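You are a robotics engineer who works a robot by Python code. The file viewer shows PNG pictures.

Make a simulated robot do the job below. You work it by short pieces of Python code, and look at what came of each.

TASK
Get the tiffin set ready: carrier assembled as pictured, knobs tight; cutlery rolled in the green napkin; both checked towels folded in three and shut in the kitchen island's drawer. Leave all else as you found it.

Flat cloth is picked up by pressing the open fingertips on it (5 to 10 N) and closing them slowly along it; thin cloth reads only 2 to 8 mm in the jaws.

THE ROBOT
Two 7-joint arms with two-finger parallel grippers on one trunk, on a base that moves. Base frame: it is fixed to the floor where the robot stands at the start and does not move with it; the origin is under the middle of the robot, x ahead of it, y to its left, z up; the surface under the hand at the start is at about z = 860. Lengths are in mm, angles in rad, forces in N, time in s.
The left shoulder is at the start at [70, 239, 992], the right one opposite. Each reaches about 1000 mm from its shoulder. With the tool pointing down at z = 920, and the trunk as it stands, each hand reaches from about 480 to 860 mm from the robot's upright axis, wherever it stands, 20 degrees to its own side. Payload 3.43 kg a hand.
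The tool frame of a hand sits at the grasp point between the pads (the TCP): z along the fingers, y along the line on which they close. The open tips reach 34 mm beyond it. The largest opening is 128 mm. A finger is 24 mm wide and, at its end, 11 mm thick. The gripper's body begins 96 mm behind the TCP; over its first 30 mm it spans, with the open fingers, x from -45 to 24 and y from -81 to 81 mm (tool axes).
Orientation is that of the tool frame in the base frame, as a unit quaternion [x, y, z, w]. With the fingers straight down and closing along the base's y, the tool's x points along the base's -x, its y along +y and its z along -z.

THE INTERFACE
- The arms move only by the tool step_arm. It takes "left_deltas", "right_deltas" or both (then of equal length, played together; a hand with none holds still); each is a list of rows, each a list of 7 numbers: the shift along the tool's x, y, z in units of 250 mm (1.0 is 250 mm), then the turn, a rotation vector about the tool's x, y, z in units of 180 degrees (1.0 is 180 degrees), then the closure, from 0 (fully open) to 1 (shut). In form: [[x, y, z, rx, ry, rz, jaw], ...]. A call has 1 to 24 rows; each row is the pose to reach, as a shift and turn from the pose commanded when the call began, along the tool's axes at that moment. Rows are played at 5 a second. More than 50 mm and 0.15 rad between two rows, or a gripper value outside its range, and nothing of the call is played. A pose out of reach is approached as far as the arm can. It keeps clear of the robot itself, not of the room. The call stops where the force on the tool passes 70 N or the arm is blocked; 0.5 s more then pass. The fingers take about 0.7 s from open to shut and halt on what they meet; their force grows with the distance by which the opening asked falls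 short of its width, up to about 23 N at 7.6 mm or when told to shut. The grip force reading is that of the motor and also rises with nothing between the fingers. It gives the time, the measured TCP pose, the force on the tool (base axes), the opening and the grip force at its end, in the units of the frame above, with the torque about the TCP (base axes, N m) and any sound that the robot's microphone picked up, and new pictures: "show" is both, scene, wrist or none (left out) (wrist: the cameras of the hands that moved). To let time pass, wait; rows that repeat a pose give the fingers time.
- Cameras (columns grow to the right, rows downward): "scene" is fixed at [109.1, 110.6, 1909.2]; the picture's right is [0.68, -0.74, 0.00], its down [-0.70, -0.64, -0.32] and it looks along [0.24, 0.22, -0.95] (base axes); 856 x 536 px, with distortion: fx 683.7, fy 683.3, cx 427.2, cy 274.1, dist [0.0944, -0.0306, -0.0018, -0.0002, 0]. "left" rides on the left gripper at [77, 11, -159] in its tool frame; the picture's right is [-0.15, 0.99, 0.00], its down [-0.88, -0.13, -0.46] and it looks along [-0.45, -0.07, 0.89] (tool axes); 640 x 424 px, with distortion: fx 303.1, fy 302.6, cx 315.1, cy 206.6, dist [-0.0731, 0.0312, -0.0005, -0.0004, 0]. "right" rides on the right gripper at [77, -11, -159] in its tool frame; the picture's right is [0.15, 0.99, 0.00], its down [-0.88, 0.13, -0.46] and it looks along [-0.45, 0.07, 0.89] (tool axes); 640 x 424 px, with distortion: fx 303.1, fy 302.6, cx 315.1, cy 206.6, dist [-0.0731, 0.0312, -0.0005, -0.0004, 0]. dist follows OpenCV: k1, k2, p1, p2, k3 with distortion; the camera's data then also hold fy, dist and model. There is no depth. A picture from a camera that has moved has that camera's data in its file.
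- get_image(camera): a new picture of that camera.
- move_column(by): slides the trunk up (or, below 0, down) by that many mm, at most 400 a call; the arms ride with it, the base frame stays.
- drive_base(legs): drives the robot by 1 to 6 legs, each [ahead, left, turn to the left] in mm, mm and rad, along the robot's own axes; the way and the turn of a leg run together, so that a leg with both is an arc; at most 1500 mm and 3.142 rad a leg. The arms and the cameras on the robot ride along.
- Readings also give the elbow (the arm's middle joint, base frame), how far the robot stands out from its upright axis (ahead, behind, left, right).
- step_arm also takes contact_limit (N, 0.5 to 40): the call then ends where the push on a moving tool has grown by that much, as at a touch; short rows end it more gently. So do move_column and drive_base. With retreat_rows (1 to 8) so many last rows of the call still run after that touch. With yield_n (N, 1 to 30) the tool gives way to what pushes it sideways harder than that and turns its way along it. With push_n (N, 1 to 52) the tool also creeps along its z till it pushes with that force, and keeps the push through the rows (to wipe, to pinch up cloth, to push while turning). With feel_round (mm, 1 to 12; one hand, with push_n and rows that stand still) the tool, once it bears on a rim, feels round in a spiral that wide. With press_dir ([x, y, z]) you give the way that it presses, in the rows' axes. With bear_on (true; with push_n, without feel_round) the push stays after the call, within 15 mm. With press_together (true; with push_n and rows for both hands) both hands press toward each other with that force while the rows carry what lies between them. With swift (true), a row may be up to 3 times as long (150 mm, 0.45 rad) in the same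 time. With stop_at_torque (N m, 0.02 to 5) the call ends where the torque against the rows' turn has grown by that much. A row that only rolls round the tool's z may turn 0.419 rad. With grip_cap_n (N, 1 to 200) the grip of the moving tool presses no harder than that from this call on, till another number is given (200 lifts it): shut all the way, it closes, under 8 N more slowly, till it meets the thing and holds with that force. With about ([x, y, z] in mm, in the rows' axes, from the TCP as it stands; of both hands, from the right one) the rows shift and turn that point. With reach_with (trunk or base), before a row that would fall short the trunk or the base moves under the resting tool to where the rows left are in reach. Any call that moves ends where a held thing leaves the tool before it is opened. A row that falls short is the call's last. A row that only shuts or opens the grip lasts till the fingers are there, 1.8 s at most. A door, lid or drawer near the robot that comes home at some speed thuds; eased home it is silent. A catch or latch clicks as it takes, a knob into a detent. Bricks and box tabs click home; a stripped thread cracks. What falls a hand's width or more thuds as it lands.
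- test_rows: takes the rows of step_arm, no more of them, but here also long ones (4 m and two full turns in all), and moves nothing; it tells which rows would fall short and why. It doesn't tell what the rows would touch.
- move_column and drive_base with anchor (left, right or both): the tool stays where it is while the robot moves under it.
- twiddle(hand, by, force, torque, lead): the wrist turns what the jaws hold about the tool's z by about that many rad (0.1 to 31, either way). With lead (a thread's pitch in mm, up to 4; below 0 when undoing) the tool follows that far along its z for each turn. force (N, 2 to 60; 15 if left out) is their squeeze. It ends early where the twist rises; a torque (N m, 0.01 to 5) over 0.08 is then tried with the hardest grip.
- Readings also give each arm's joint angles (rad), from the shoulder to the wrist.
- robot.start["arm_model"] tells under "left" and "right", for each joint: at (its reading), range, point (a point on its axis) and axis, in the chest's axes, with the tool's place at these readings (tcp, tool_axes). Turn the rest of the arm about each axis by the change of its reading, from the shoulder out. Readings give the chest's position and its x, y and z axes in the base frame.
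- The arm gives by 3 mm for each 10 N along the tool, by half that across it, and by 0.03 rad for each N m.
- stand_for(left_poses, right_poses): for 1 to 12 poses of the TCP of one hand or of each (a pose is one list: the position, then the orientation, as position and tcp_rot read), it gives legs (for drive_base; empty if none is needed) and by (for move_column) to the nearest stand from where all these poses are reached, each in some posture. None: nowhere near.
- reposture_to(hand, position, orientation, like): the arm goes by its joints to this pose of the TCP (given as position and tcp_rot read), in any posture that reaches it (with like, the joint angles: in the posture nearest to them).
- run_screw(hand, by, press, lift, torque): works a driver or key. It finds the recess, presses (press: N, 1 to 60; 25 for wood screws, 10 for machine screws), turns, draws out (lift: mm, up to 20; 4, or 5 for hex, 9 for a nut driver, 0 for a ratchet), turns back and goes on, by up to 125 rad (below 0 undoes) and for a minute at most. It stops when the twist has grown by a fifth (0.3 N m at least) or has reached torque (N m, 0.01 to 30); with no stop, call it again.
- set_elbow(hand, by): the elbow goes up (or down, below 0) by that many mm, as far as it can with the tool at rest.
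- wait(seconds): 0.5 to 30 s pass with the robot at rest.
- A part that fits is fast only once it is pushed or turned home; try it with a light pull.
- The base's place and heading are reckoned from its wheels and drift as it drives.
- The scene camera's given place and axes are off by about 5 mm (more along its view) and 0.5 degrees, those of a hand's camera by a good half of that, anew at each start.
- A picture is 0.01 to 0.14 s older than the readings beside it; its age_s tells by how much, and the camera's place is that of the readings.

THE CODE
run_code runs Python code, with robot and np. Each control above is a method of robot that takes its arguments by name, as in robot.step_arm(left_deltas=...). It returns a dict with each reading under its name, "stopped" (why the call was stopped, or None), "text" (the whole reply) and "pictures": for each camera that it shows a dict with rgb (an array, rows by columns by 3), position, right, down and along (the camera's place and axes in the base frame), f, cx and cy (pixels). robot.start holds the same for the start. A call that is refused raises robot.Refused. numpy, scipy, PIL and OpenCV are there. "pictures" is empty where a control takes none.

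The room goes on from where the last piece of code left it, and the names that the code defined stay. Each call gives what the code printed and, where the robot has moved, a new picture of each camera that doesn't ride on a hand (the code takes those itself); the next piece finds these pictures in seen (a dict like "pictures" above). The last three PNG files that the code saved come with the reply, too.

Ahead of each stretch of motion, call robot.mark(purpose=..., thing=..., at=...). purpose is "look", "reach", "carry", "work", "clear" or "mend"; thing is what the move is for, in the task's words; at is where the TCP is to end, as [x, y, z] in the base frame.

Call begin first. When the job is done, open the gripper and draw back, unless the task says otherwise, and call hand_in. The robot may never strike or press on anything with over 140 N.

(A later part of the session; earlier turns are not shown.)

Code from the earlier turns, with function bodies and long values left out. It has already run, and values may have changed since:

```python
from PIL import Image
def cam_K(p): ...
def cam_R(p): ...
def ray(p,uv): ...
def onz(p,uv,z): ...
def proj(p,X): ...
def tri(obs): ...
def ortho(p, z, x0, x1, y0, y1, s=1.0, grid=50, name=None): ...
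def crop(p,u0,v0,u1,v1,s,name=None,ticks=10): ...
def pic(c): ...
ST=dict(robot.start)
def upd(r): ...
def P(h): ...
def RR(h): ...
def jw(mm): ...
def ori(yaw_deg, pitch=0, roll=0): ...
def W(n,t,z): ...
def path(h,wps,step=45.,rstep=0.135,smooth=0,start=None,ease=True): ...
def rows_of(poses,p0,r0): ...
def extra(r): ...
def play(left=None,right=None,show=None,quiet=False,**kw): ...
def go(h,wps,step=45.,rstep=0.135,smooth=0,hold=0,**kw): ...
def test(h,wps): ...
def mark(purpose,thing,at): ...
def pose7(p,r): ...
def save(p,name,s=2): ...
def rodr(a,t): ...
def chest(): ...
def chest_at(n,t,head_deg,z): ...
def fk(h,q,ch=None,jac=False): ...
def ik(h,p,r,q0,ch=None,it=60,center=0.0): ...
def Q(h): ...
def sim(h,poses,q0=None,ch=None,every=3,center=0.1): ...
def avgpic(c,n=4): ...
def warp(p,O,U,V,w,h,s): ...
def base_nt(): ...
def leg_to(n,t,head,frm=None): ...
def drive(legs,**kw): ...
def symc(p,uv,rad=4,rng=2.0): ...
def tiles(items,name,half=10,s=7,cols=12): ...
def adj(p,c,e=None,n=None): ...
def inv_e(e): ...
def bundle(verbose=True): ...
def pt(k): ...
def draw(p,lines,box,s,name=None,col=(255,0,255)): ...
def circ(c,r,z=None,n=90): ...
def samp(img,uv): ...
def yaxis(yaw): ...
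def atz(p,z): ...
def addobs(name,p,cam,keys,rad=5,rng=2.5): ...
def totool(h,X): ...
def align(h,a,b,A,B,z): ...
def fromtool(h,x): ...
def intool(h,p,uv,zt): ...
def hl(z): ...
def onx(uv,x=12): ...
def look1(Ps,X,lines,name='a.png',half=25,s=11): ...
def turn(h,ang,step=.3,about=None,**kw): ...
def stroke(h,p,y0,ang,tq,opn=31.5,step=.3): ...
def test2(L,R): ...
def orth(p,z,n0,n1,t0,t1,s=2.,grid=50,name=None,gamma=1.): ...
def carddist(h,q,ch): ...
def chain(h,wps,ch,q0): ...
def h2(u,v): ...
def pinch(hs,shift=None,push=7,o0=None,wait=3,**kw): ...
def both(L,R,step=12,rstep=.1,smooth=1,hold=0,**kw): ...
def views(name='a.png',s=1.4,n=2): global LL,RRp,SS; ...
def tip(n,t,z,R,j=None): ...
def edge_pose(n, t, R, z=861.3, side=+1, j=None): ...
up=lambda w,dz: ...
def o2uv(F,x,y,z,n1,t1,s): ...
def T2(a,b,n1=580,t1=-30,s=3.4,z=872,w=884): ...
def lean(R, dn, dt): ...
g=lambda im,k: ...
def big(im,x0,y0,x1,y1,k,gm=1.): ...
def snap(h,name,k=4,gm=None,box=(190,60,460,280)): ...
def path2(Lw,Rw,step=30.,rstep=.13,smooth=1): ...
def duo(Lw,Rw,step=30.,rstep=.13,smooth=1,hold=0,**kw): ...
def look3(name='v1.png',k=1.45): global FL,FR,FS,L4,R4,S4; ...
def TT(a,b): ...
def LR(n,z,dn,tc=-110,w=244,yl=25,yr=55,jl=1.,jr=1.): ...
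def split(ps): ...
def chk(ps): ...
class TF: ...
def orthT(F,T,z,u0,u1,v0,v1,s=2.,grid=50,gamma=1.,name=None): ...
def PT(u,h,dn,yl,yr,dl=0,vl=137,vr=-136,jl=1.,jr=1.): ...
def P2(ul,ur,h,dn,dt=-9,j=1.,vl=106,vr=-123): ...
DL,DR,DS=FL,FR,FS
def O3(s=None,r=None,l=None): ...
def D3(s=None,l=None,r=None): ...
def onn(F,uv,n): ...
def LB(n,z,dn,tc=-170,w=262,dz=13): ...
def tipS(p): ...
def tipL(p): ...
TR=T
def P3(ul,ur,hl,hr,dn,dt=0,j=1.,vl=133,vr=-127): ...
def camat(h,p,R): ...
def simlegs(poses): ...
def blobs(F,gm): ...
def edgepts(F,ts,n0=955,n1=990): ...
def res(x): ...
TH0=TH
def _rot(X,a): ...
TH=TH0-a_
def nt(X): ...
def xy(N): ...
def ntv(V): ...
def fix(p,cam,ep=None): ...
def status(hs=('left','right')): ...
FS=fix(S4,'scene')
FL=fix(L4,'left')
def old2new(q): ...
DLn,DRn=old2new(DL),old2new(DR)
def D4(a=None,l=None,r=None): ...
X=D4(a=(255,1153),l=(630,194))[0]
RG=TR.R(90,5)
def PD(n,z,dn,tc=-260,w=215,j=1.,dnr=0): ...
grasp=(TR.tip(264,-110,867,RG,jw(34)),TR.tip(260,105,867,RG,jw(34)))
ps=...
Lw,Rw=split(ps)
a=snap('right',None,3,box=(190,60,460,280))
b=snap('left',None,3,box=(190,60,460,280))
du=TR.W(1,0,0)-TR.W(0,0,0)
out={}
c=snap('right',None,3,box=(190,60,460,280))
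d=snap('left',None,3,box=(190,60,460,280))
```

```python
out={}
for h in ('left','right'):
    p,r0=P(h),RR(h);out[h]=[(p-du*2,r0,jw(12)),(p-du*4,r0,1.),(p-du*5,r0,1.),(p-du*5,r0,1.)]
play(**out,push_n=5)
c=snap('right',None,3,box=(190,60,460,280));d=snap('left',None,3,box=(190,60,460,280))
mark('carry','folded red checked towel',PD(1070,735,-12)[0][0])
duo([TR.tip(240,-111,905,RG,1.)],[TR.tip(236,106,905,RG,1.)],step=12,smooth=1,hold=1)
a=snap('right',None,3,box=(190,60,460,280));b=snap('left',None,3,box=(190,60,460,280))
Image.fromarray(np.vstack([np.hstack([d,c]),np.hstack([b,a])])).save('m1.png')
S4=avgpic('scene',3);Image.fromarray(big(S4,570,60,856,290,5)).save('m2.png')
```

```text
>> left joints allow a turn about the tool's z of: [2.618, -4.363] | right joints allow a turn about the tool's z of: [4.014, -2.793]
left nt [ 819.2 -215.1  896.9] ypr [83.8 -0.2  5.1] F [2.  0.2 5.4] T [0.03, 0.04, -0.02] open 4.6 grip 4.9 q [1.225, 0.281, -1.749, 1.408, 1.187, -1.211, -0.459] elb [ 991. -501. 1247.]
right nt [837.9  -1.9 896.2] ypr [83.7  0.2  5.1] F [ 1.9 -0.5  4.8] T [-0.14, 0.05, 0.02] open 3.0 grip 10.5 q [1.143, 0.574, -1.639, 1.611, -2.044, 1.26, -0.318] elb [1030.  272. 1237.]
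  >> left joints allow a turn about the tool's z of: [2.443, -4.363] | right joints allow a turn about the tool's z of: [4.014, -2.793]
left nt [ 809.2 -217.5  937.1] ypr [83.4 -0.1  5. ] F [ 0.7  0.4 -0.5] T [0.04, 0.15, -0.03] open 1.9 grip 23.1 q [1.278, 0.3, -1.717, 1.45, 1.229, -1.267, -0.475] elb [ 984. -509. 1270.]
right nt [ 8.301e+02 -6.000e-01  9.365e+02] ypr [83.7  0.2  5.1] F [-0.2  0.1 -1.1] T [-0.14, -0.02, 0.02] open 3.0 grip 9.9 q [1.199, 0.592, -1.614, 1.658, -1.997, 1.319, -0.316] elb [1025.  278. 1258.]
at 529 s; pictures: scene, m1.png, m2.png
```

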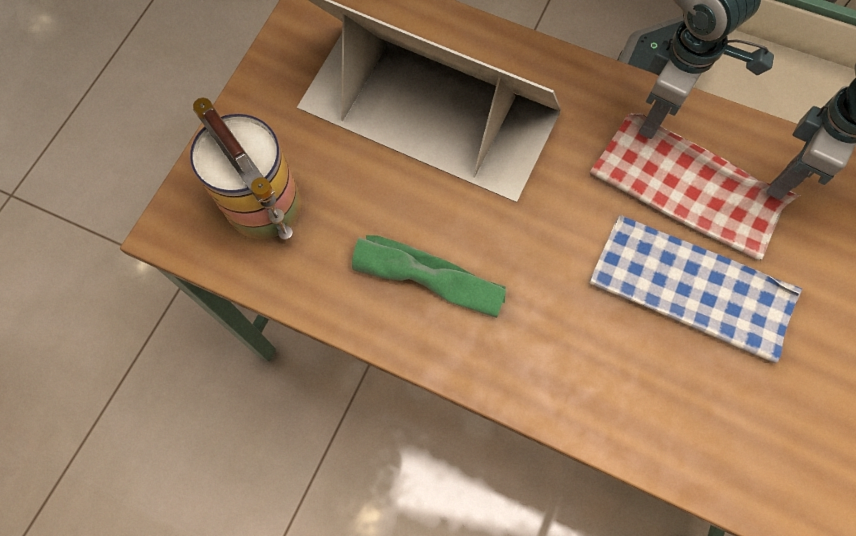

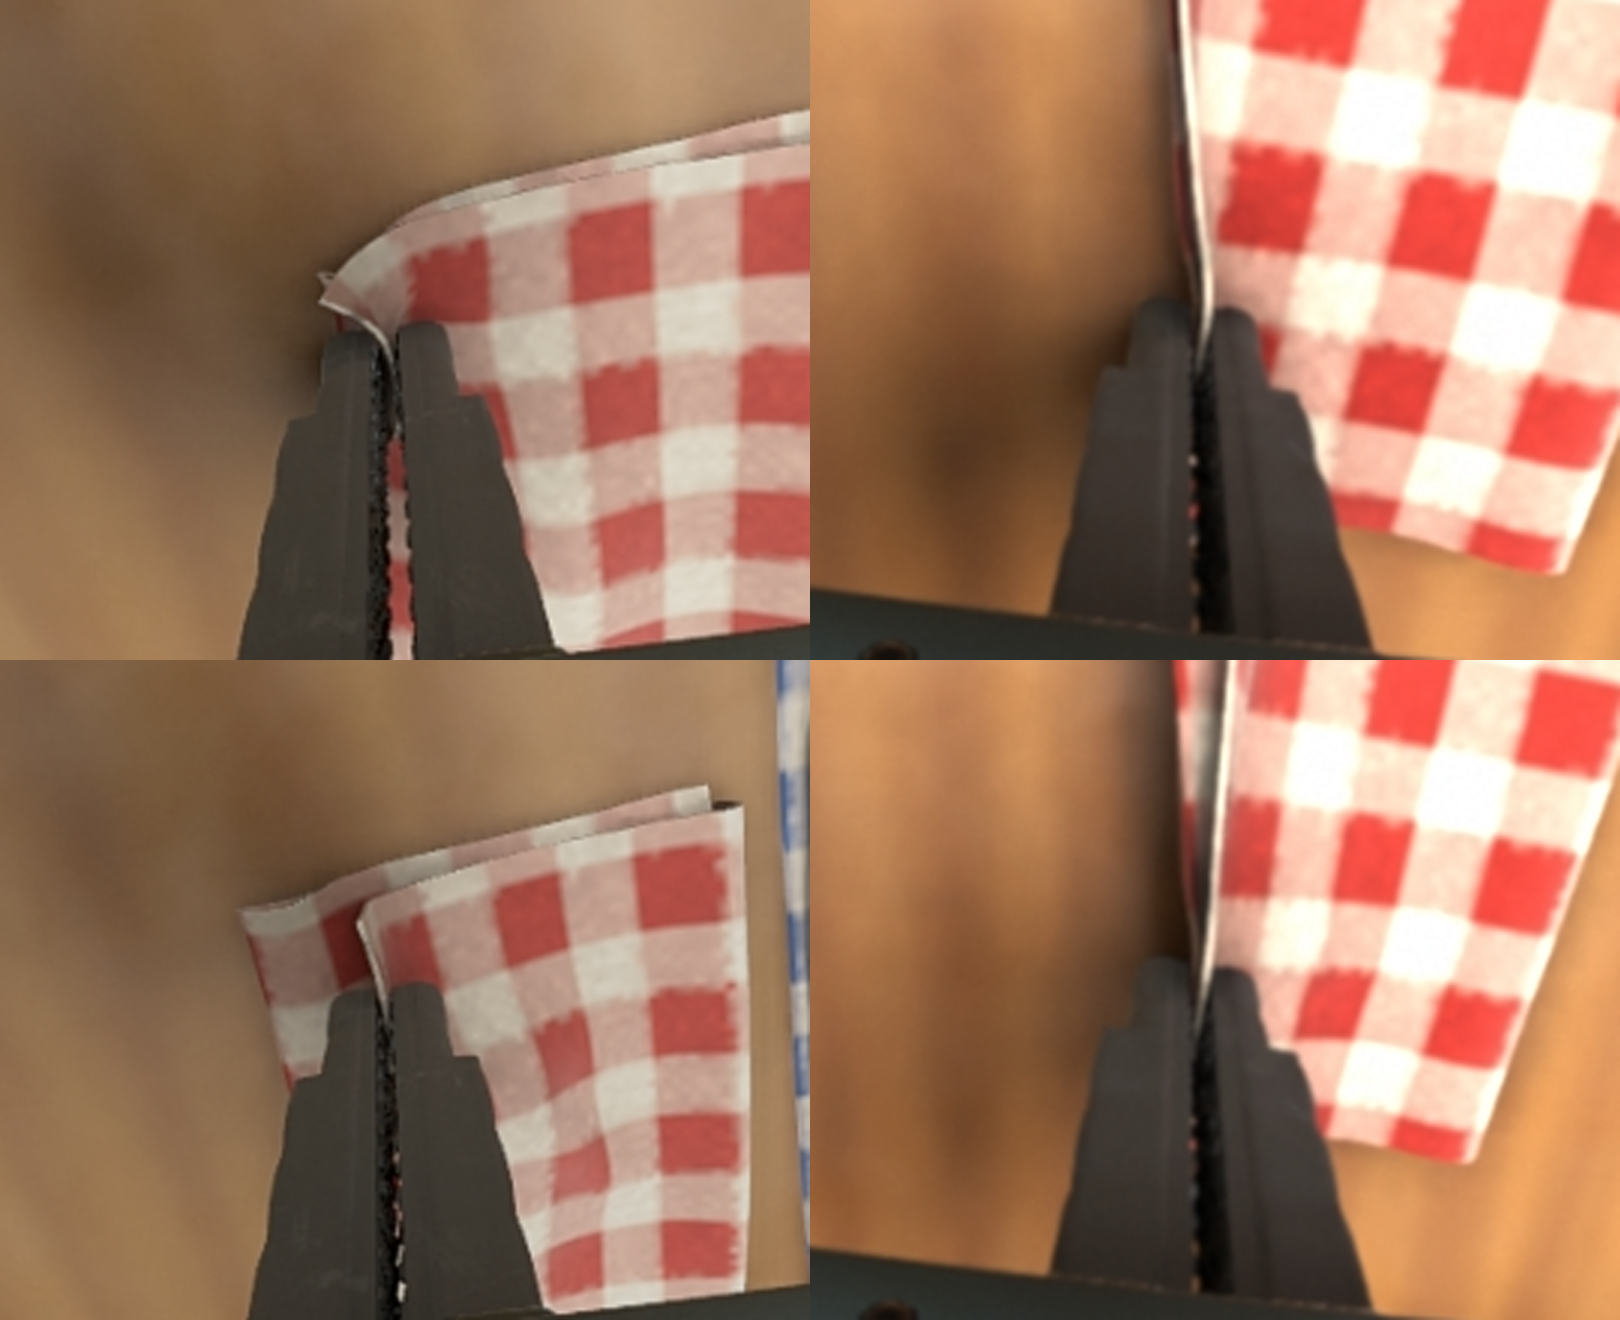

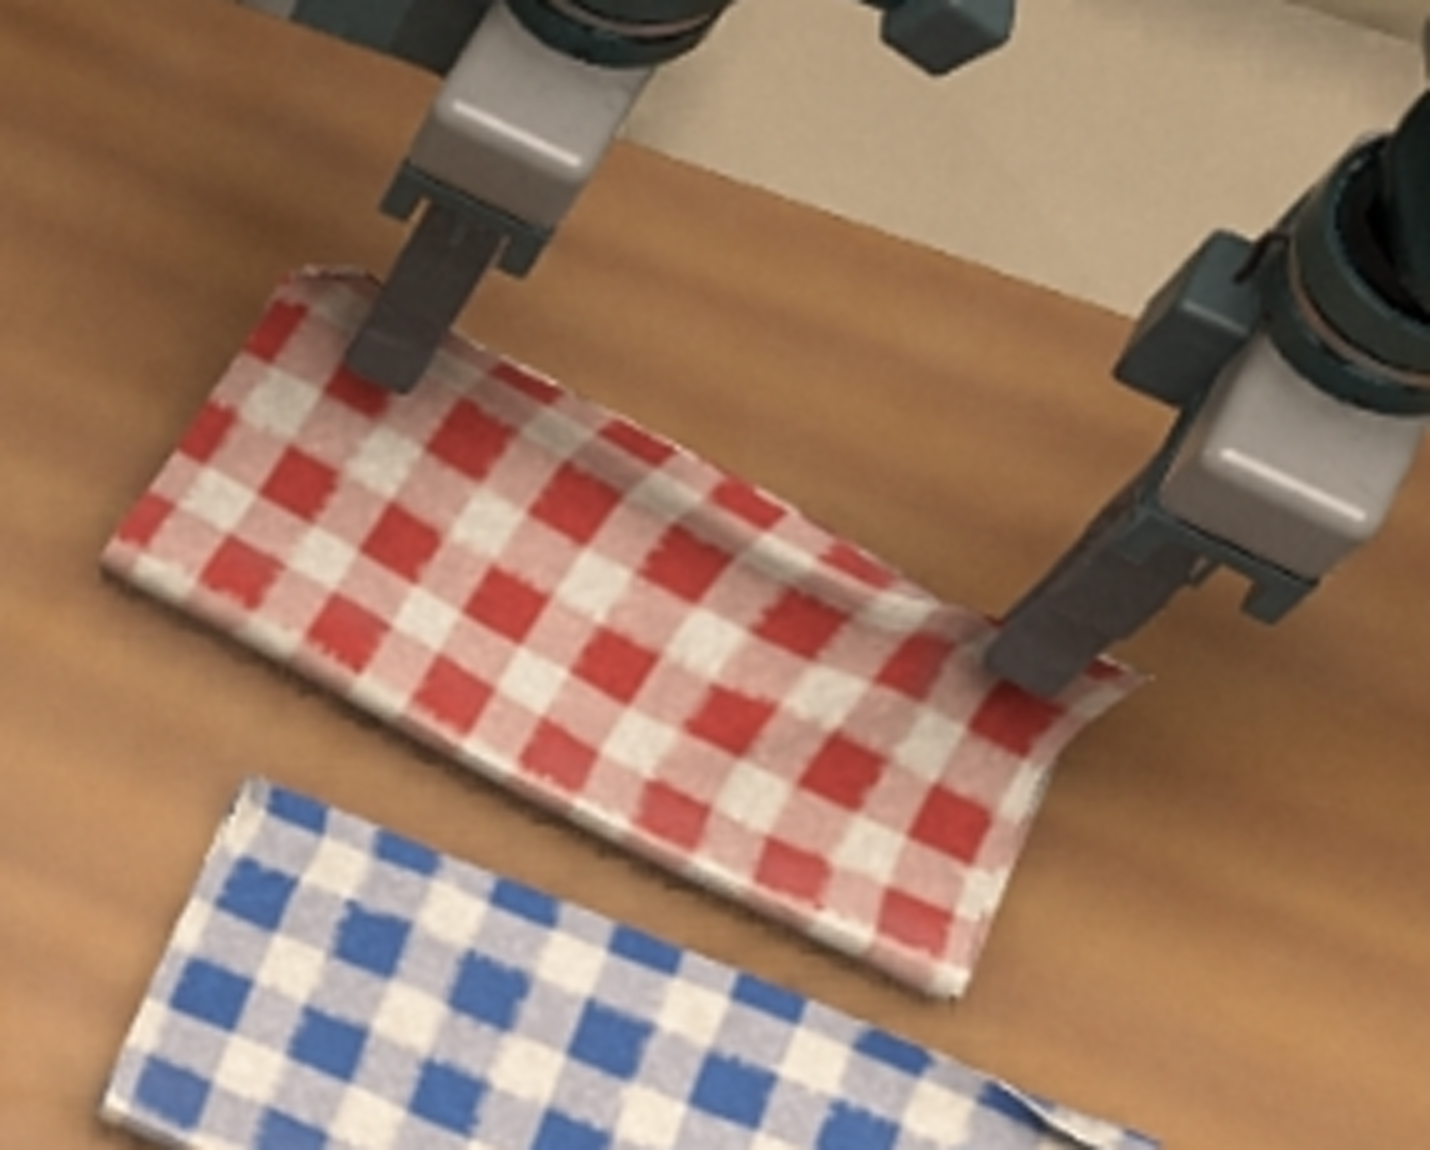

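```python
mark('mend','folded red checked towel',TR.W(258,-110,897))
RG1=TR.R(90,1.5)
duo([TR.tip(248,-111,876,RG,1.)],[TR.tip(243,105,876,RG,1.)],step=10,smooth=1,quiet=True)
go('left',[TR.tip(250,-111,877,RG1,jw(20)),TR.tip(259,-111,878,RG1,jw(44))],step=4,hold=2)
look3()
Image.fromarray(np.hstack([orthT(FS,TR,866,110,300,-180,180,2.5),orthT(FL,TR,866,110,300,-180,180,2.5,gamma=.85)])).save('m1.png')
```

```text
>> left joints allow a turn about the tool's z of: [2.618, -4.363] | right joints allow a turn about the tool's z of: [4.014, -2.793]
  >> left joints allow a turn about the tool's z of: [2.443, -4.363]
left nt [ 827.2 -219.7  911.6] ypr [83.7  0.6  1.3] F [ 0.  -0.6 -0.3] T [0.08, 0.03, -0.02] open 44.2 grip 0.0 q [1.248, 0.284, -1.74, 1.417, 1.262, -1.271, -0.485] elb [ 987. -502. 1257.]
at 532 s; pictures: scene, v1.png, m1.png
```

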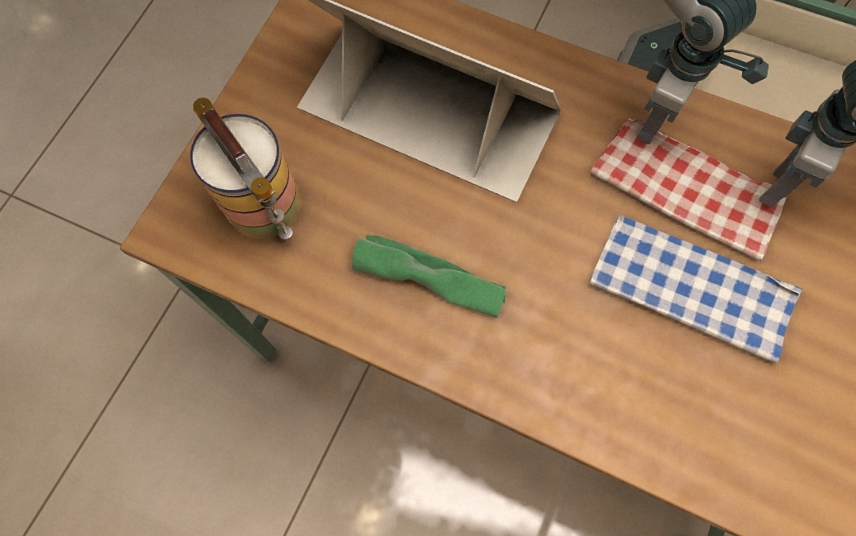

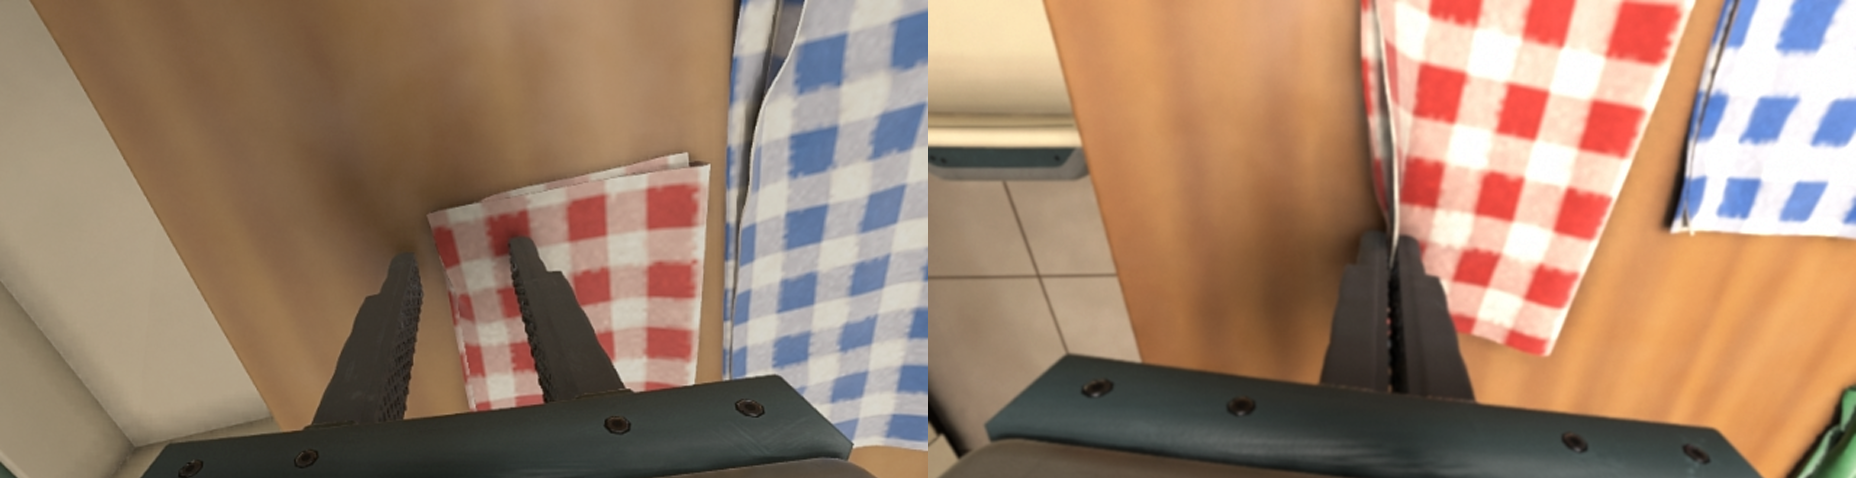

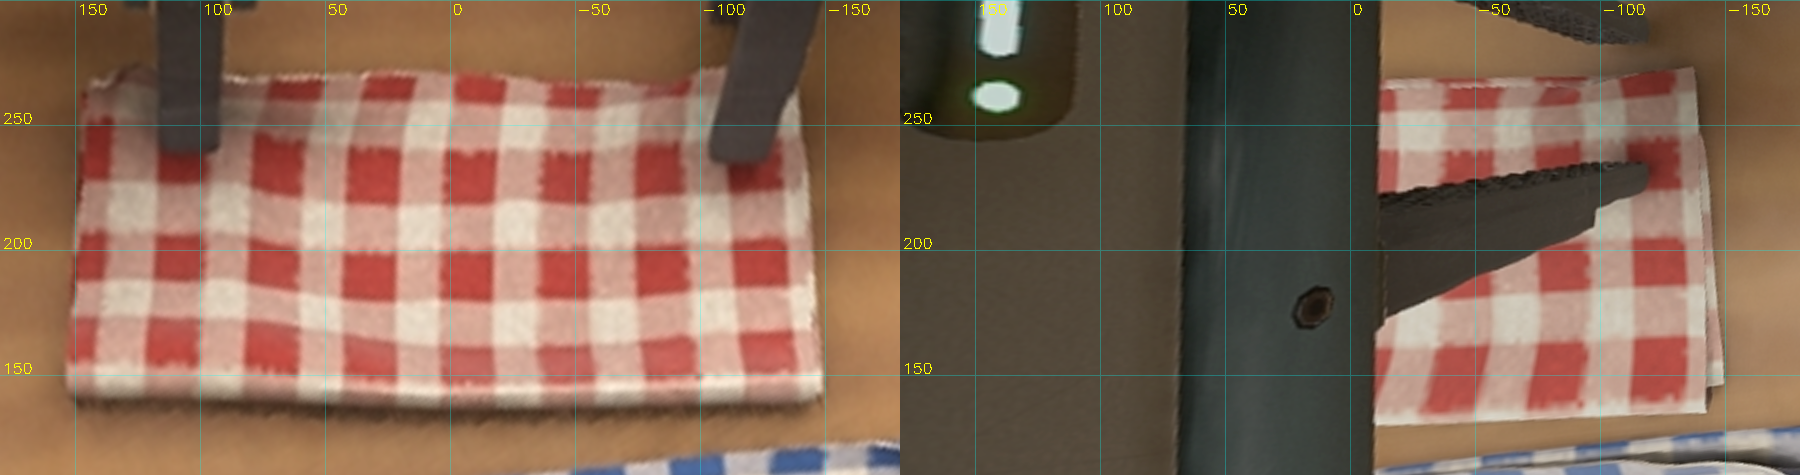

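```python
go('left',[TR.tip(258,-111,866,RG1,jw(44))],step=6,quiet=True)
p,r0=P('left'),RR('left')
play(left=[(p,r0,jw(44))]*4+[(p-du*(44-o)*.45,r0,jw(o)) for o in (40,36,32,28,24,20,16)],push_n=8)
d=snap('left',None,4,box=(220,90,420,260))
out=[(P('left')-du*2,r0,jw(12)),(P('left')-du*4,r0,1.),(P('left')-du*5,r0,1.),(P('left')-du*5,r0,1.)]
play(left=out,push_n=6)
b=snap('left',None,4,box=(220,90,420,260))
Image.fromarray(np.hstack([d,b])).save('m1.png')
```

```text
>> left joints allow a turn about the tool's z of: [2.443, -4.363]
  >> left joints allow a turn about the tool's z of: [2.443, -4.363]
left nt [ 814.4 -216.7  896.8] ypr [83.6 -0.1  2. ] F [ 2.6 -0.7  8.7] T [-0.04, 0.03, 0.01] open 15.8 grip 0.1 q [1.222, 0.262, -1.731, 1.34, 1.253, -1.237, -0.536] elb [ 989. -494. 1247.]
  >> left joints allow a turn about the tool's z of: [2.443, -4.363]
left nt [ 809.2 -216.6  897.1] ypr [83.6 -0.3  1.2] F [2.5 0.2 6.3] T [-0.07, 0.08, 0.0] open 4.2 grip 22.8 q [1.222, 0.255, -1.723, 1.307, 1.278, -1.241, -0.569] elb [ 988. -490. 1247.]
at 537 s; pictures: scene, m1.png
```

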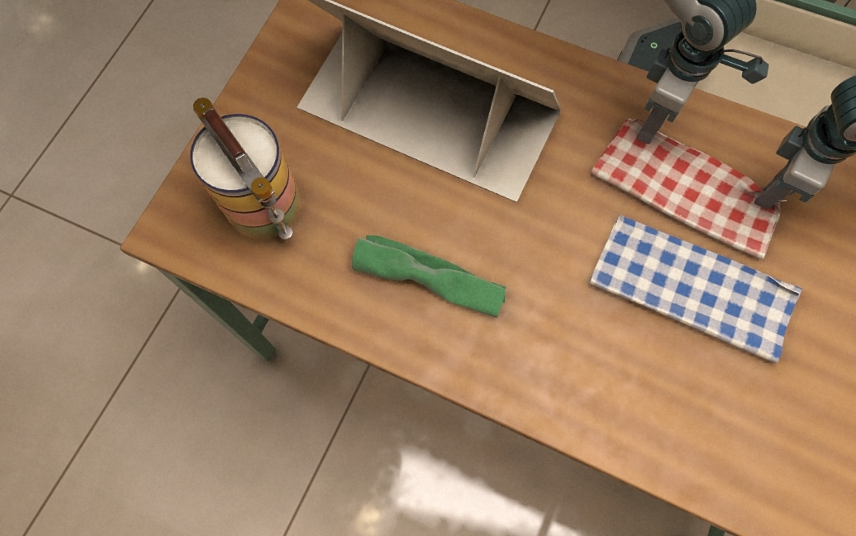

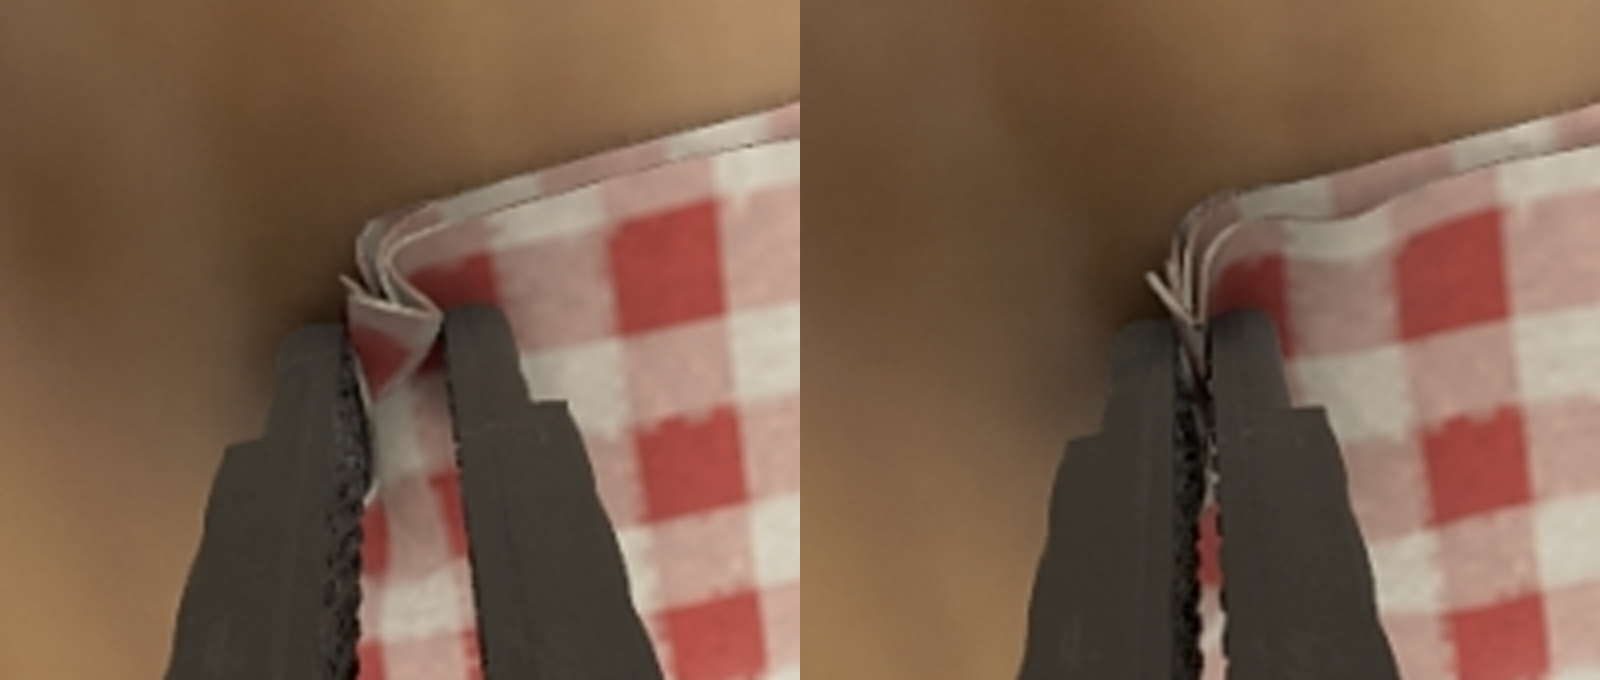

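```python
def PD(n,z,dn,tc=-260,w=217,j=1.,dl=(0,0)):
    R=lean(ori(90),dn,0);return tip(n+dl[0],tc-w/2,z+dl[1],R,j),tip(n,tc+w/2,z,R,j)
mark('carry','folded red checked towel',PD(1070,735,-12)[0][0])
duo([TR.tip(222,-112,905,RG,1.),TR.tip(215,-112,965,RG,1.)],[TR.tip(228,105,912,RG,1.),TR.tip(218,105,975,RG,1.)],step=18,smooth=1,hold=1)
look3()
Image.fromarray(big(S4,570,40,856,290,5)).save('m2.png')
```

```text
>> left joints allow a turn about the tool's z of: [2.443, -4.189] | right joints allow a turn about the tool's z of: [3.491, -2.618]
left nt [ 784.7 -216.1  997.1] ypr [83.8 -0.   5. ] F [ 0.1 -0.5 -0.9] T [0.14, 0.04, -0.04] open 4.2 grip 23.0 q [1.358, 0.295, -1.676, 1.431, 1.307, -1.335, -0.51] elb [ 975. -506. 1305.]
right nt [8.1140e+02 3.0000e-01 1.0088e+03] ypr [83.7  0.2  4.9] F [-0.   0.6 -1.2] T [-0.17, -0.04, 0.01] open 3.0 grip 10.6 q [1.293, 0.602, -1.56, 1.679, -1.899, 1.417, -0.342] elb [1015.  282. 1296.]
at 539 s; pictures: scene, v1.png, m2.png
```

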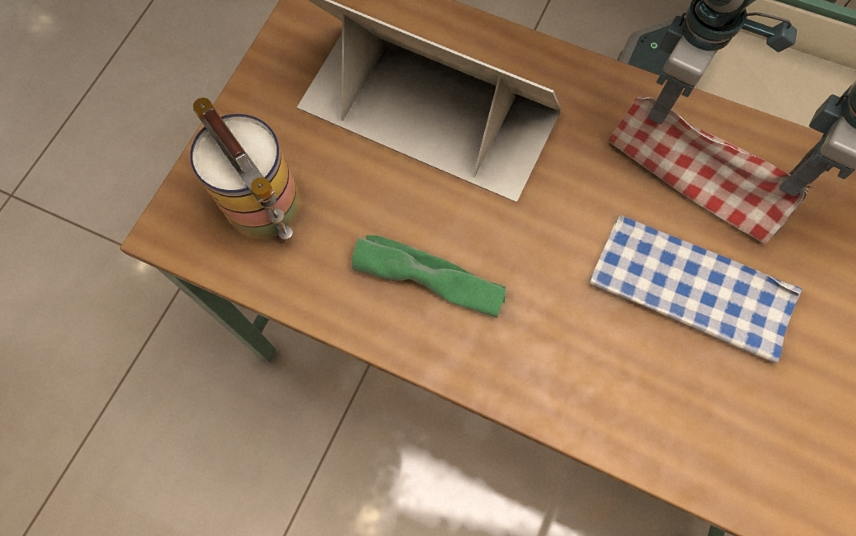

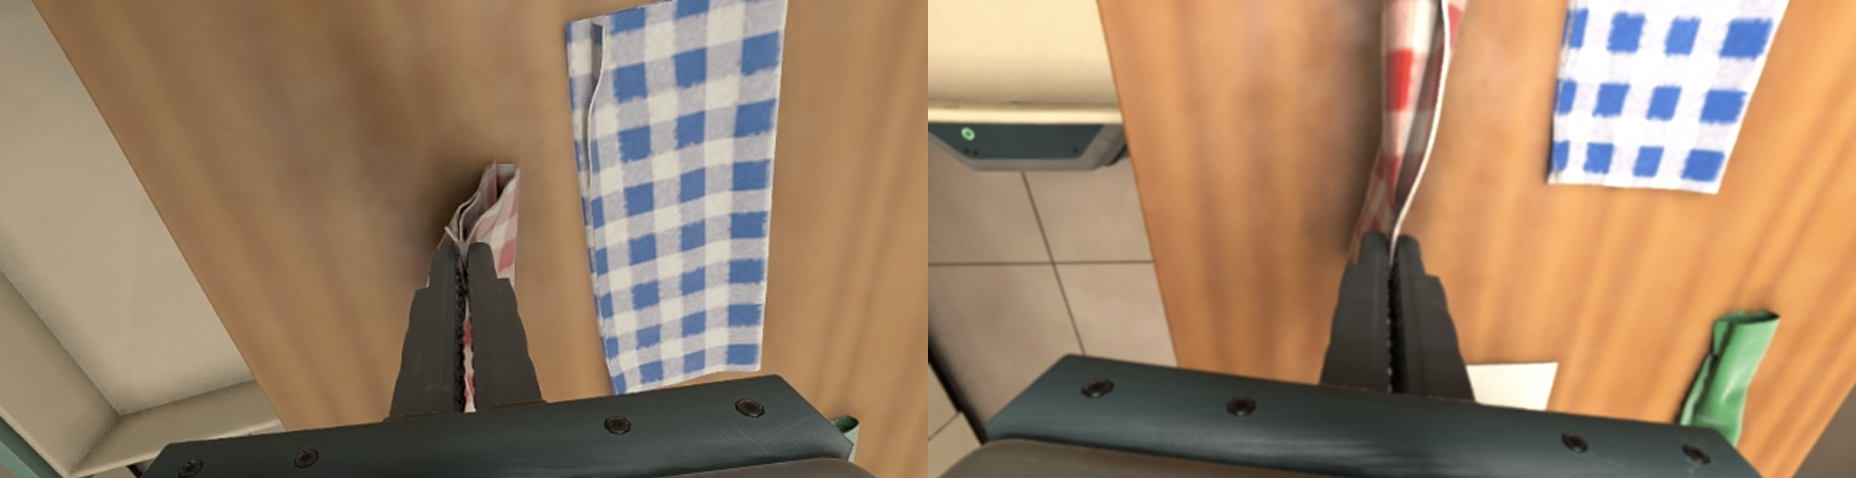

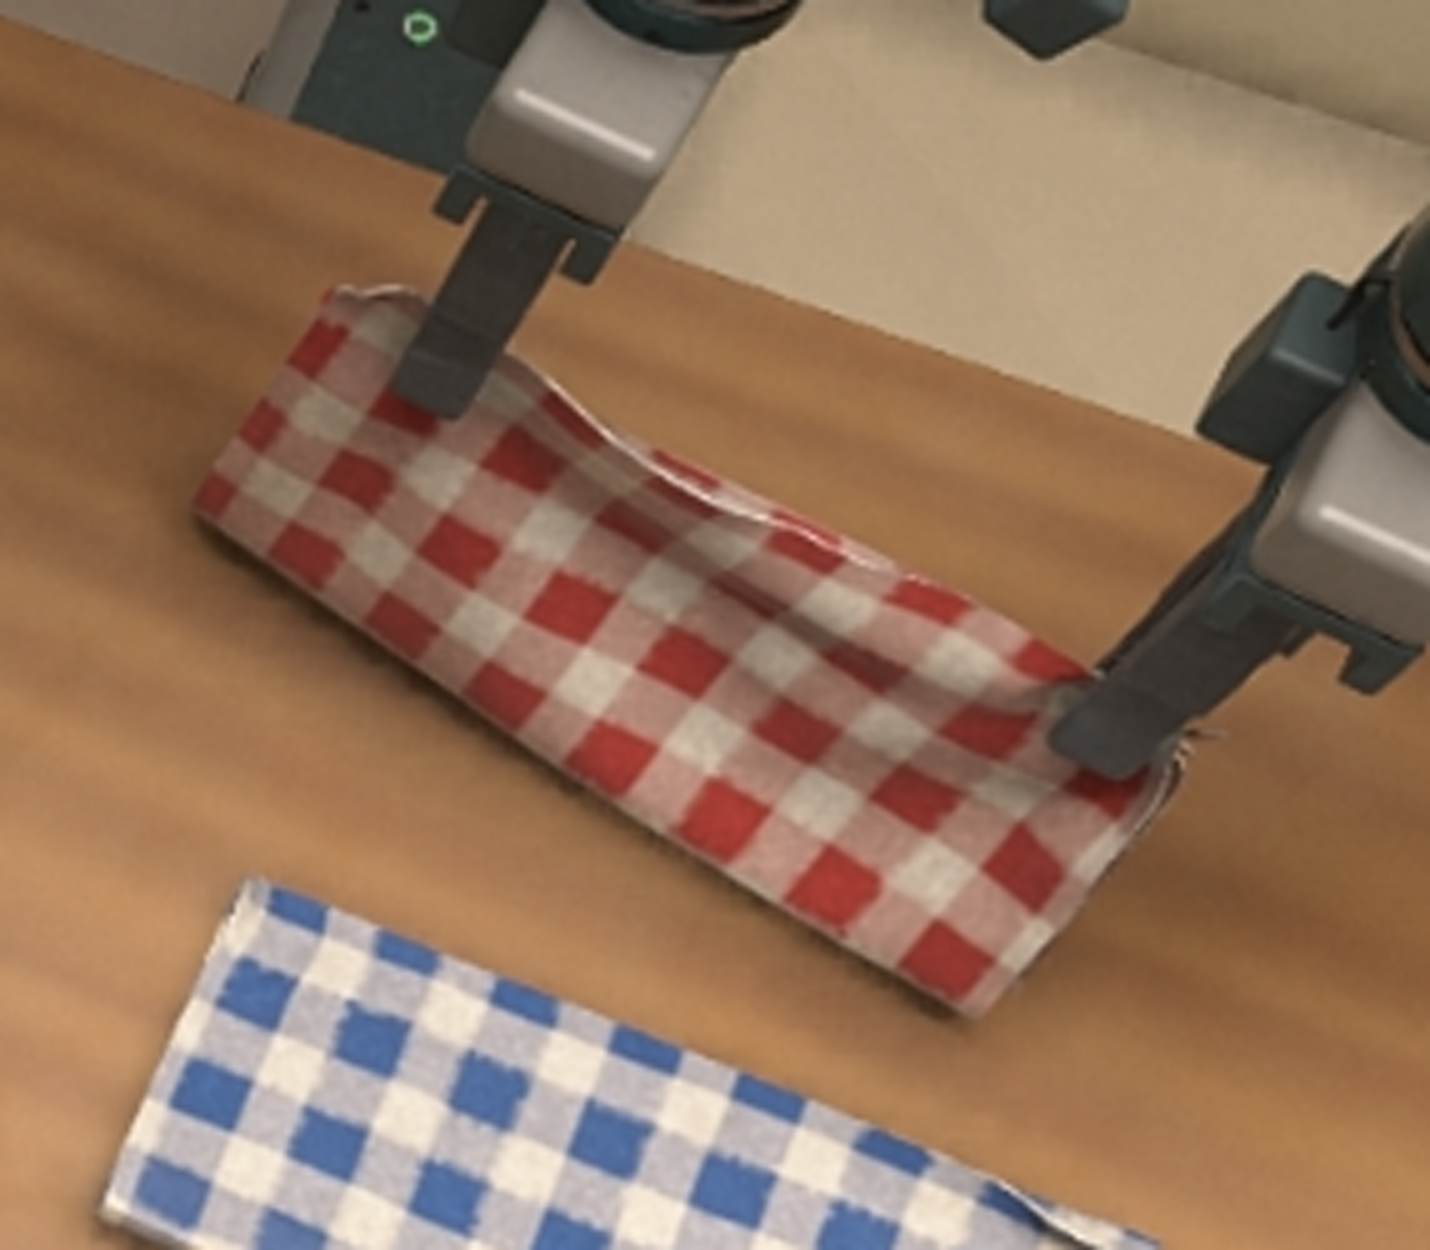

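```python
import inspect
status()
look3('v1.png')
```

```text
left nt [ 784.7 -216.1  997.1] ypr [83.8 -0.   5. ] F [ 0.1 -0.5 -0.9] T [0.14, 0.04, -0.04] open 4.2 grip 23.0 q [1.358, 0.295, -1.676, 1.431, 1.307, -1.335, -0.51] elb [ 975. -506. 1305.]
right nt [8.1140e+02 3.0000e-01 1.0088e+03] ypr [83.7  0.2  4.9] F [-0.   0.6 -1.2] T [-0.17, -0.04, 0.01] open 3.0 grip 10.6 q [1.293, 0.602, -1.56, 1.679, -1.899, 1.417, -0.342] elb [1015.  282. 1296.]
at 539 s; pictures: v1.png
```

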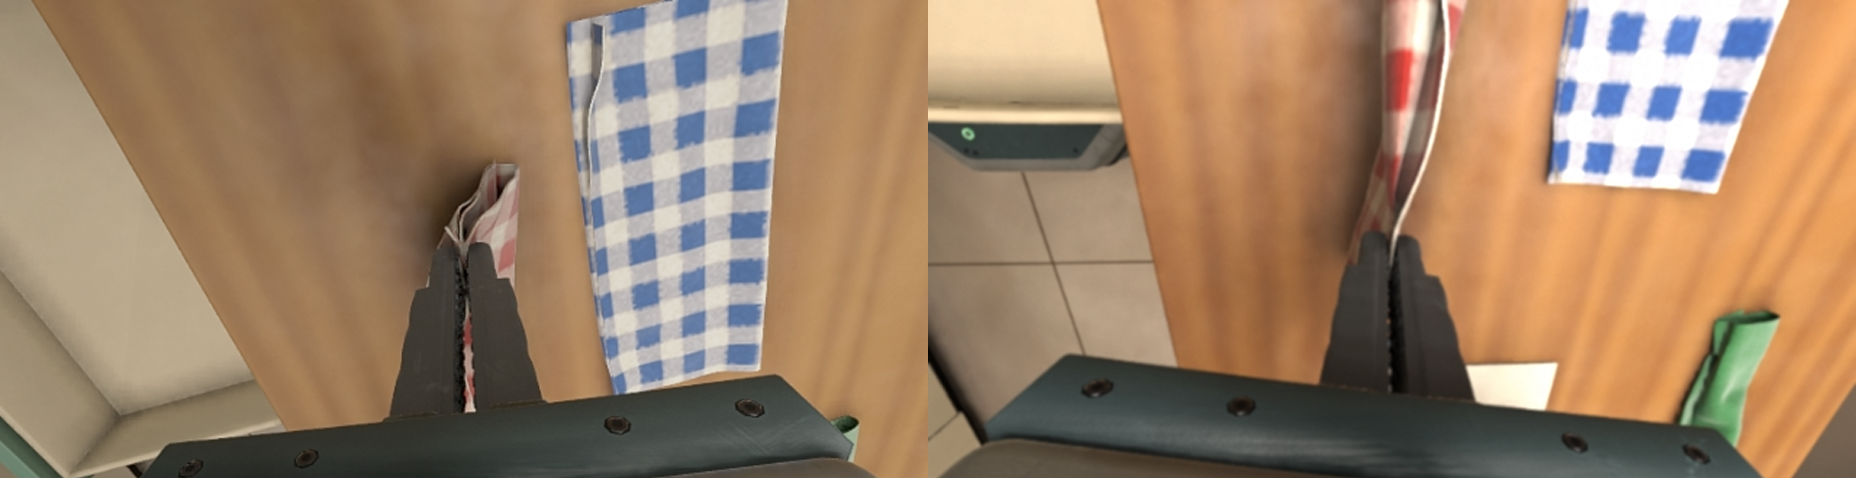

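```python
ps=[PD(860,1000,5,tc=-170,dl=(0,-10)),PD(1000,1000,5,dl=(0,-10)),PD(1000,890,15,dl=(0,-10)),PD(980,842,22,dl=(0,-10)),PD(975,805,22,dl=(0,-10)),PD(1030,765,5,dl=(-7,-5)),PD(1070,737,-12,dl=(-10,0))]
chk(ps)
Image.fromarray(big(S4,0,0,856,536,1.6,1.0)).save('s.png')
```

```text
left [ 863. -278. 1024.] [ 1.36  0.51 -1.66  1.8   1.26 -1.4  -0.25] err 0.0 marg 0.6 card 452.0
left [1003. -368. 1024.] [ 1.31  0.81 -1.7   2.29  1.13 -1.44 -0.06] err 0.0 marg 0.22 card 585.0
left [1009. -368.  913.] [ 0.98  0.8  -1.7   2.23  0.63 -1.39 -0.03] err 0.0 marg 0.28 card 568.0
left [ 993. -369.  864.] [ 0.8   0.78 -1.62  2.13  0.39 -1.34 -0.06] err 0.0 marg 0.38 card 556.0
left [ 988. -368.  827.] [ 0.72  0.76 -1.58  2.03  0.34 -1.28 -0.11] err 0.0 marg 0.49 card 549.0
left [1026. -369.  794.] [ 0.69  0.72 -1.5   1.92  0.67 -1.3  -0.28] err 0.0 marg 0.59 card 551.0
left [1053. -368.  770.] [ 0.71  0.66 -1.5   1.74  1.   -1.34 -0.46] err 0.0 marg 0.67 card 548.0
right [ 863.  -62. 1034.] [ 1.39  0.52 -1.68  1.83 -1.86  1.41 -0.21] err 0.0 marg 0.6 card 264.0
right [1003. -151. 1034.] [ 1.44  0.32 -1.82  2.13 -1.91  1.43  0.3 ] err 0.0 marg 0.38 card 351.0
right [1009. -151.  923.] [ 1.24  0.29 -1.97  2.08 -2.35  1.43  0.42] err 0.0 marg 0.43 card 320.0
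right [ 993. -152.  874.] [ 1.14  0.27 -2.02  1.99 -2.57  1.43  0.43] err 0.0 marg 0.29 card 314.0
right [ 988. -152.  837.] [ 1.08  0.27 -2.02  1.9  -2.62  1.37  0.4 ] err 0.0 marg 0.24 card 313.0
right [1033. -152.  799.] [ 0.98  0.29 -1.91  1.79 -2.36  1.28  0.18] err 0.0 marg 0.5 card 312.0
right [1063. -151.  770.] [ 0.91  0.29 -1.82  1.62 -2.05  1.25 -0.09] err 0.0 marg 0.69 card 302.0
every row is in reach
at 539 s; pictures: scene, s.png
```

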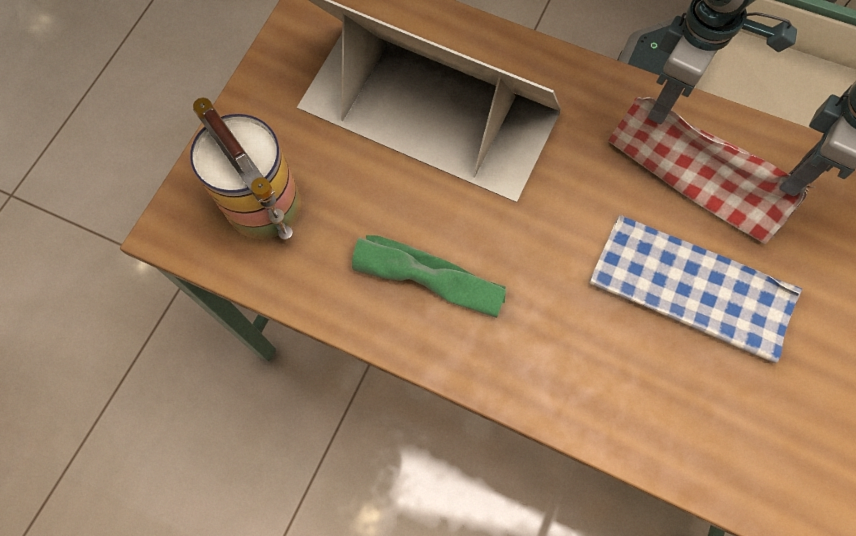

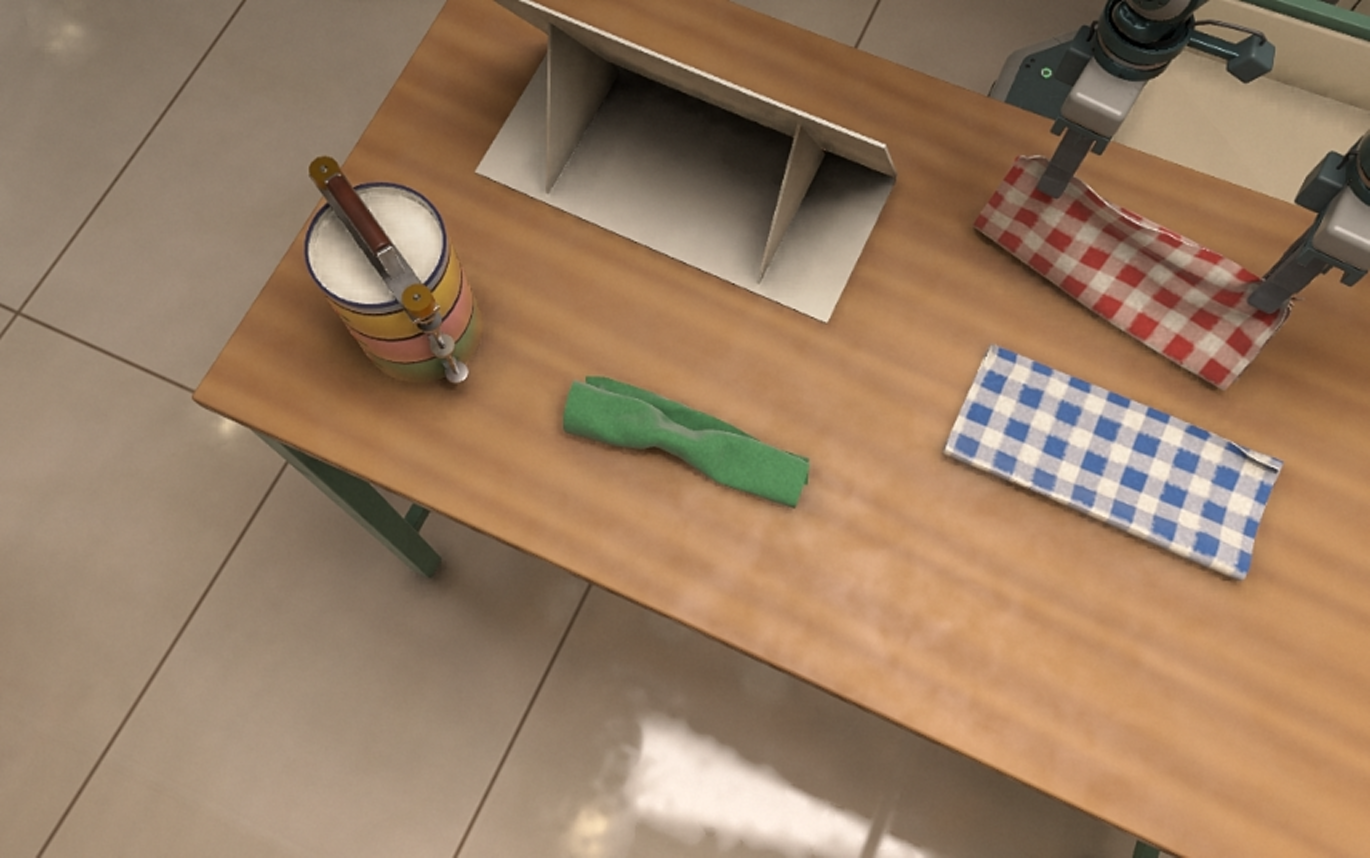

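```python
d=(0,-10)
ps=[PD(850,1005,5,tc=-150,dl=(-15,-10)),PD(1010,1000,7,dl=d),PD(1005,900,15,dl=d),PD(988,850,22,dl=d)]
mark('carry','red checked towel',ps[-1][1][0])
r=duo(*split(ps),step=[24,28,24,16],smooth=1.5)
look3('v1.png')
```

```text
>> left joints allow a turn about the tool's z of: [3.665, -4.538] | right joints allow a turn about the tool's z of: [3.142, -4.014]
left nt [1000.7 -368.7  870.7] ypr [90.  -0.  21.9] F [ 1.1 -1.4  0. ] T [0.11, 0.01, -0.07] open 4.0 grip 22.8 q [1.002, 0.759, -1.883, 2.169, 0.4, -1.307, 0.12] elb [1112. -684. 1210.]
right nt [1000.5 -152.9  881.5] ypr [89.5 -0.2 21.7] F [ 1.5  2.  -1.5] T [-0.41, 0.22, 0.16] open 3.0 grip 10.2 q [1.042, 0.312, -1.888, 2.026, -2.606, 1.532, 0.342] elb [1019.  169. 1177.]
at 545 s; pictures: scene, v1.png
```

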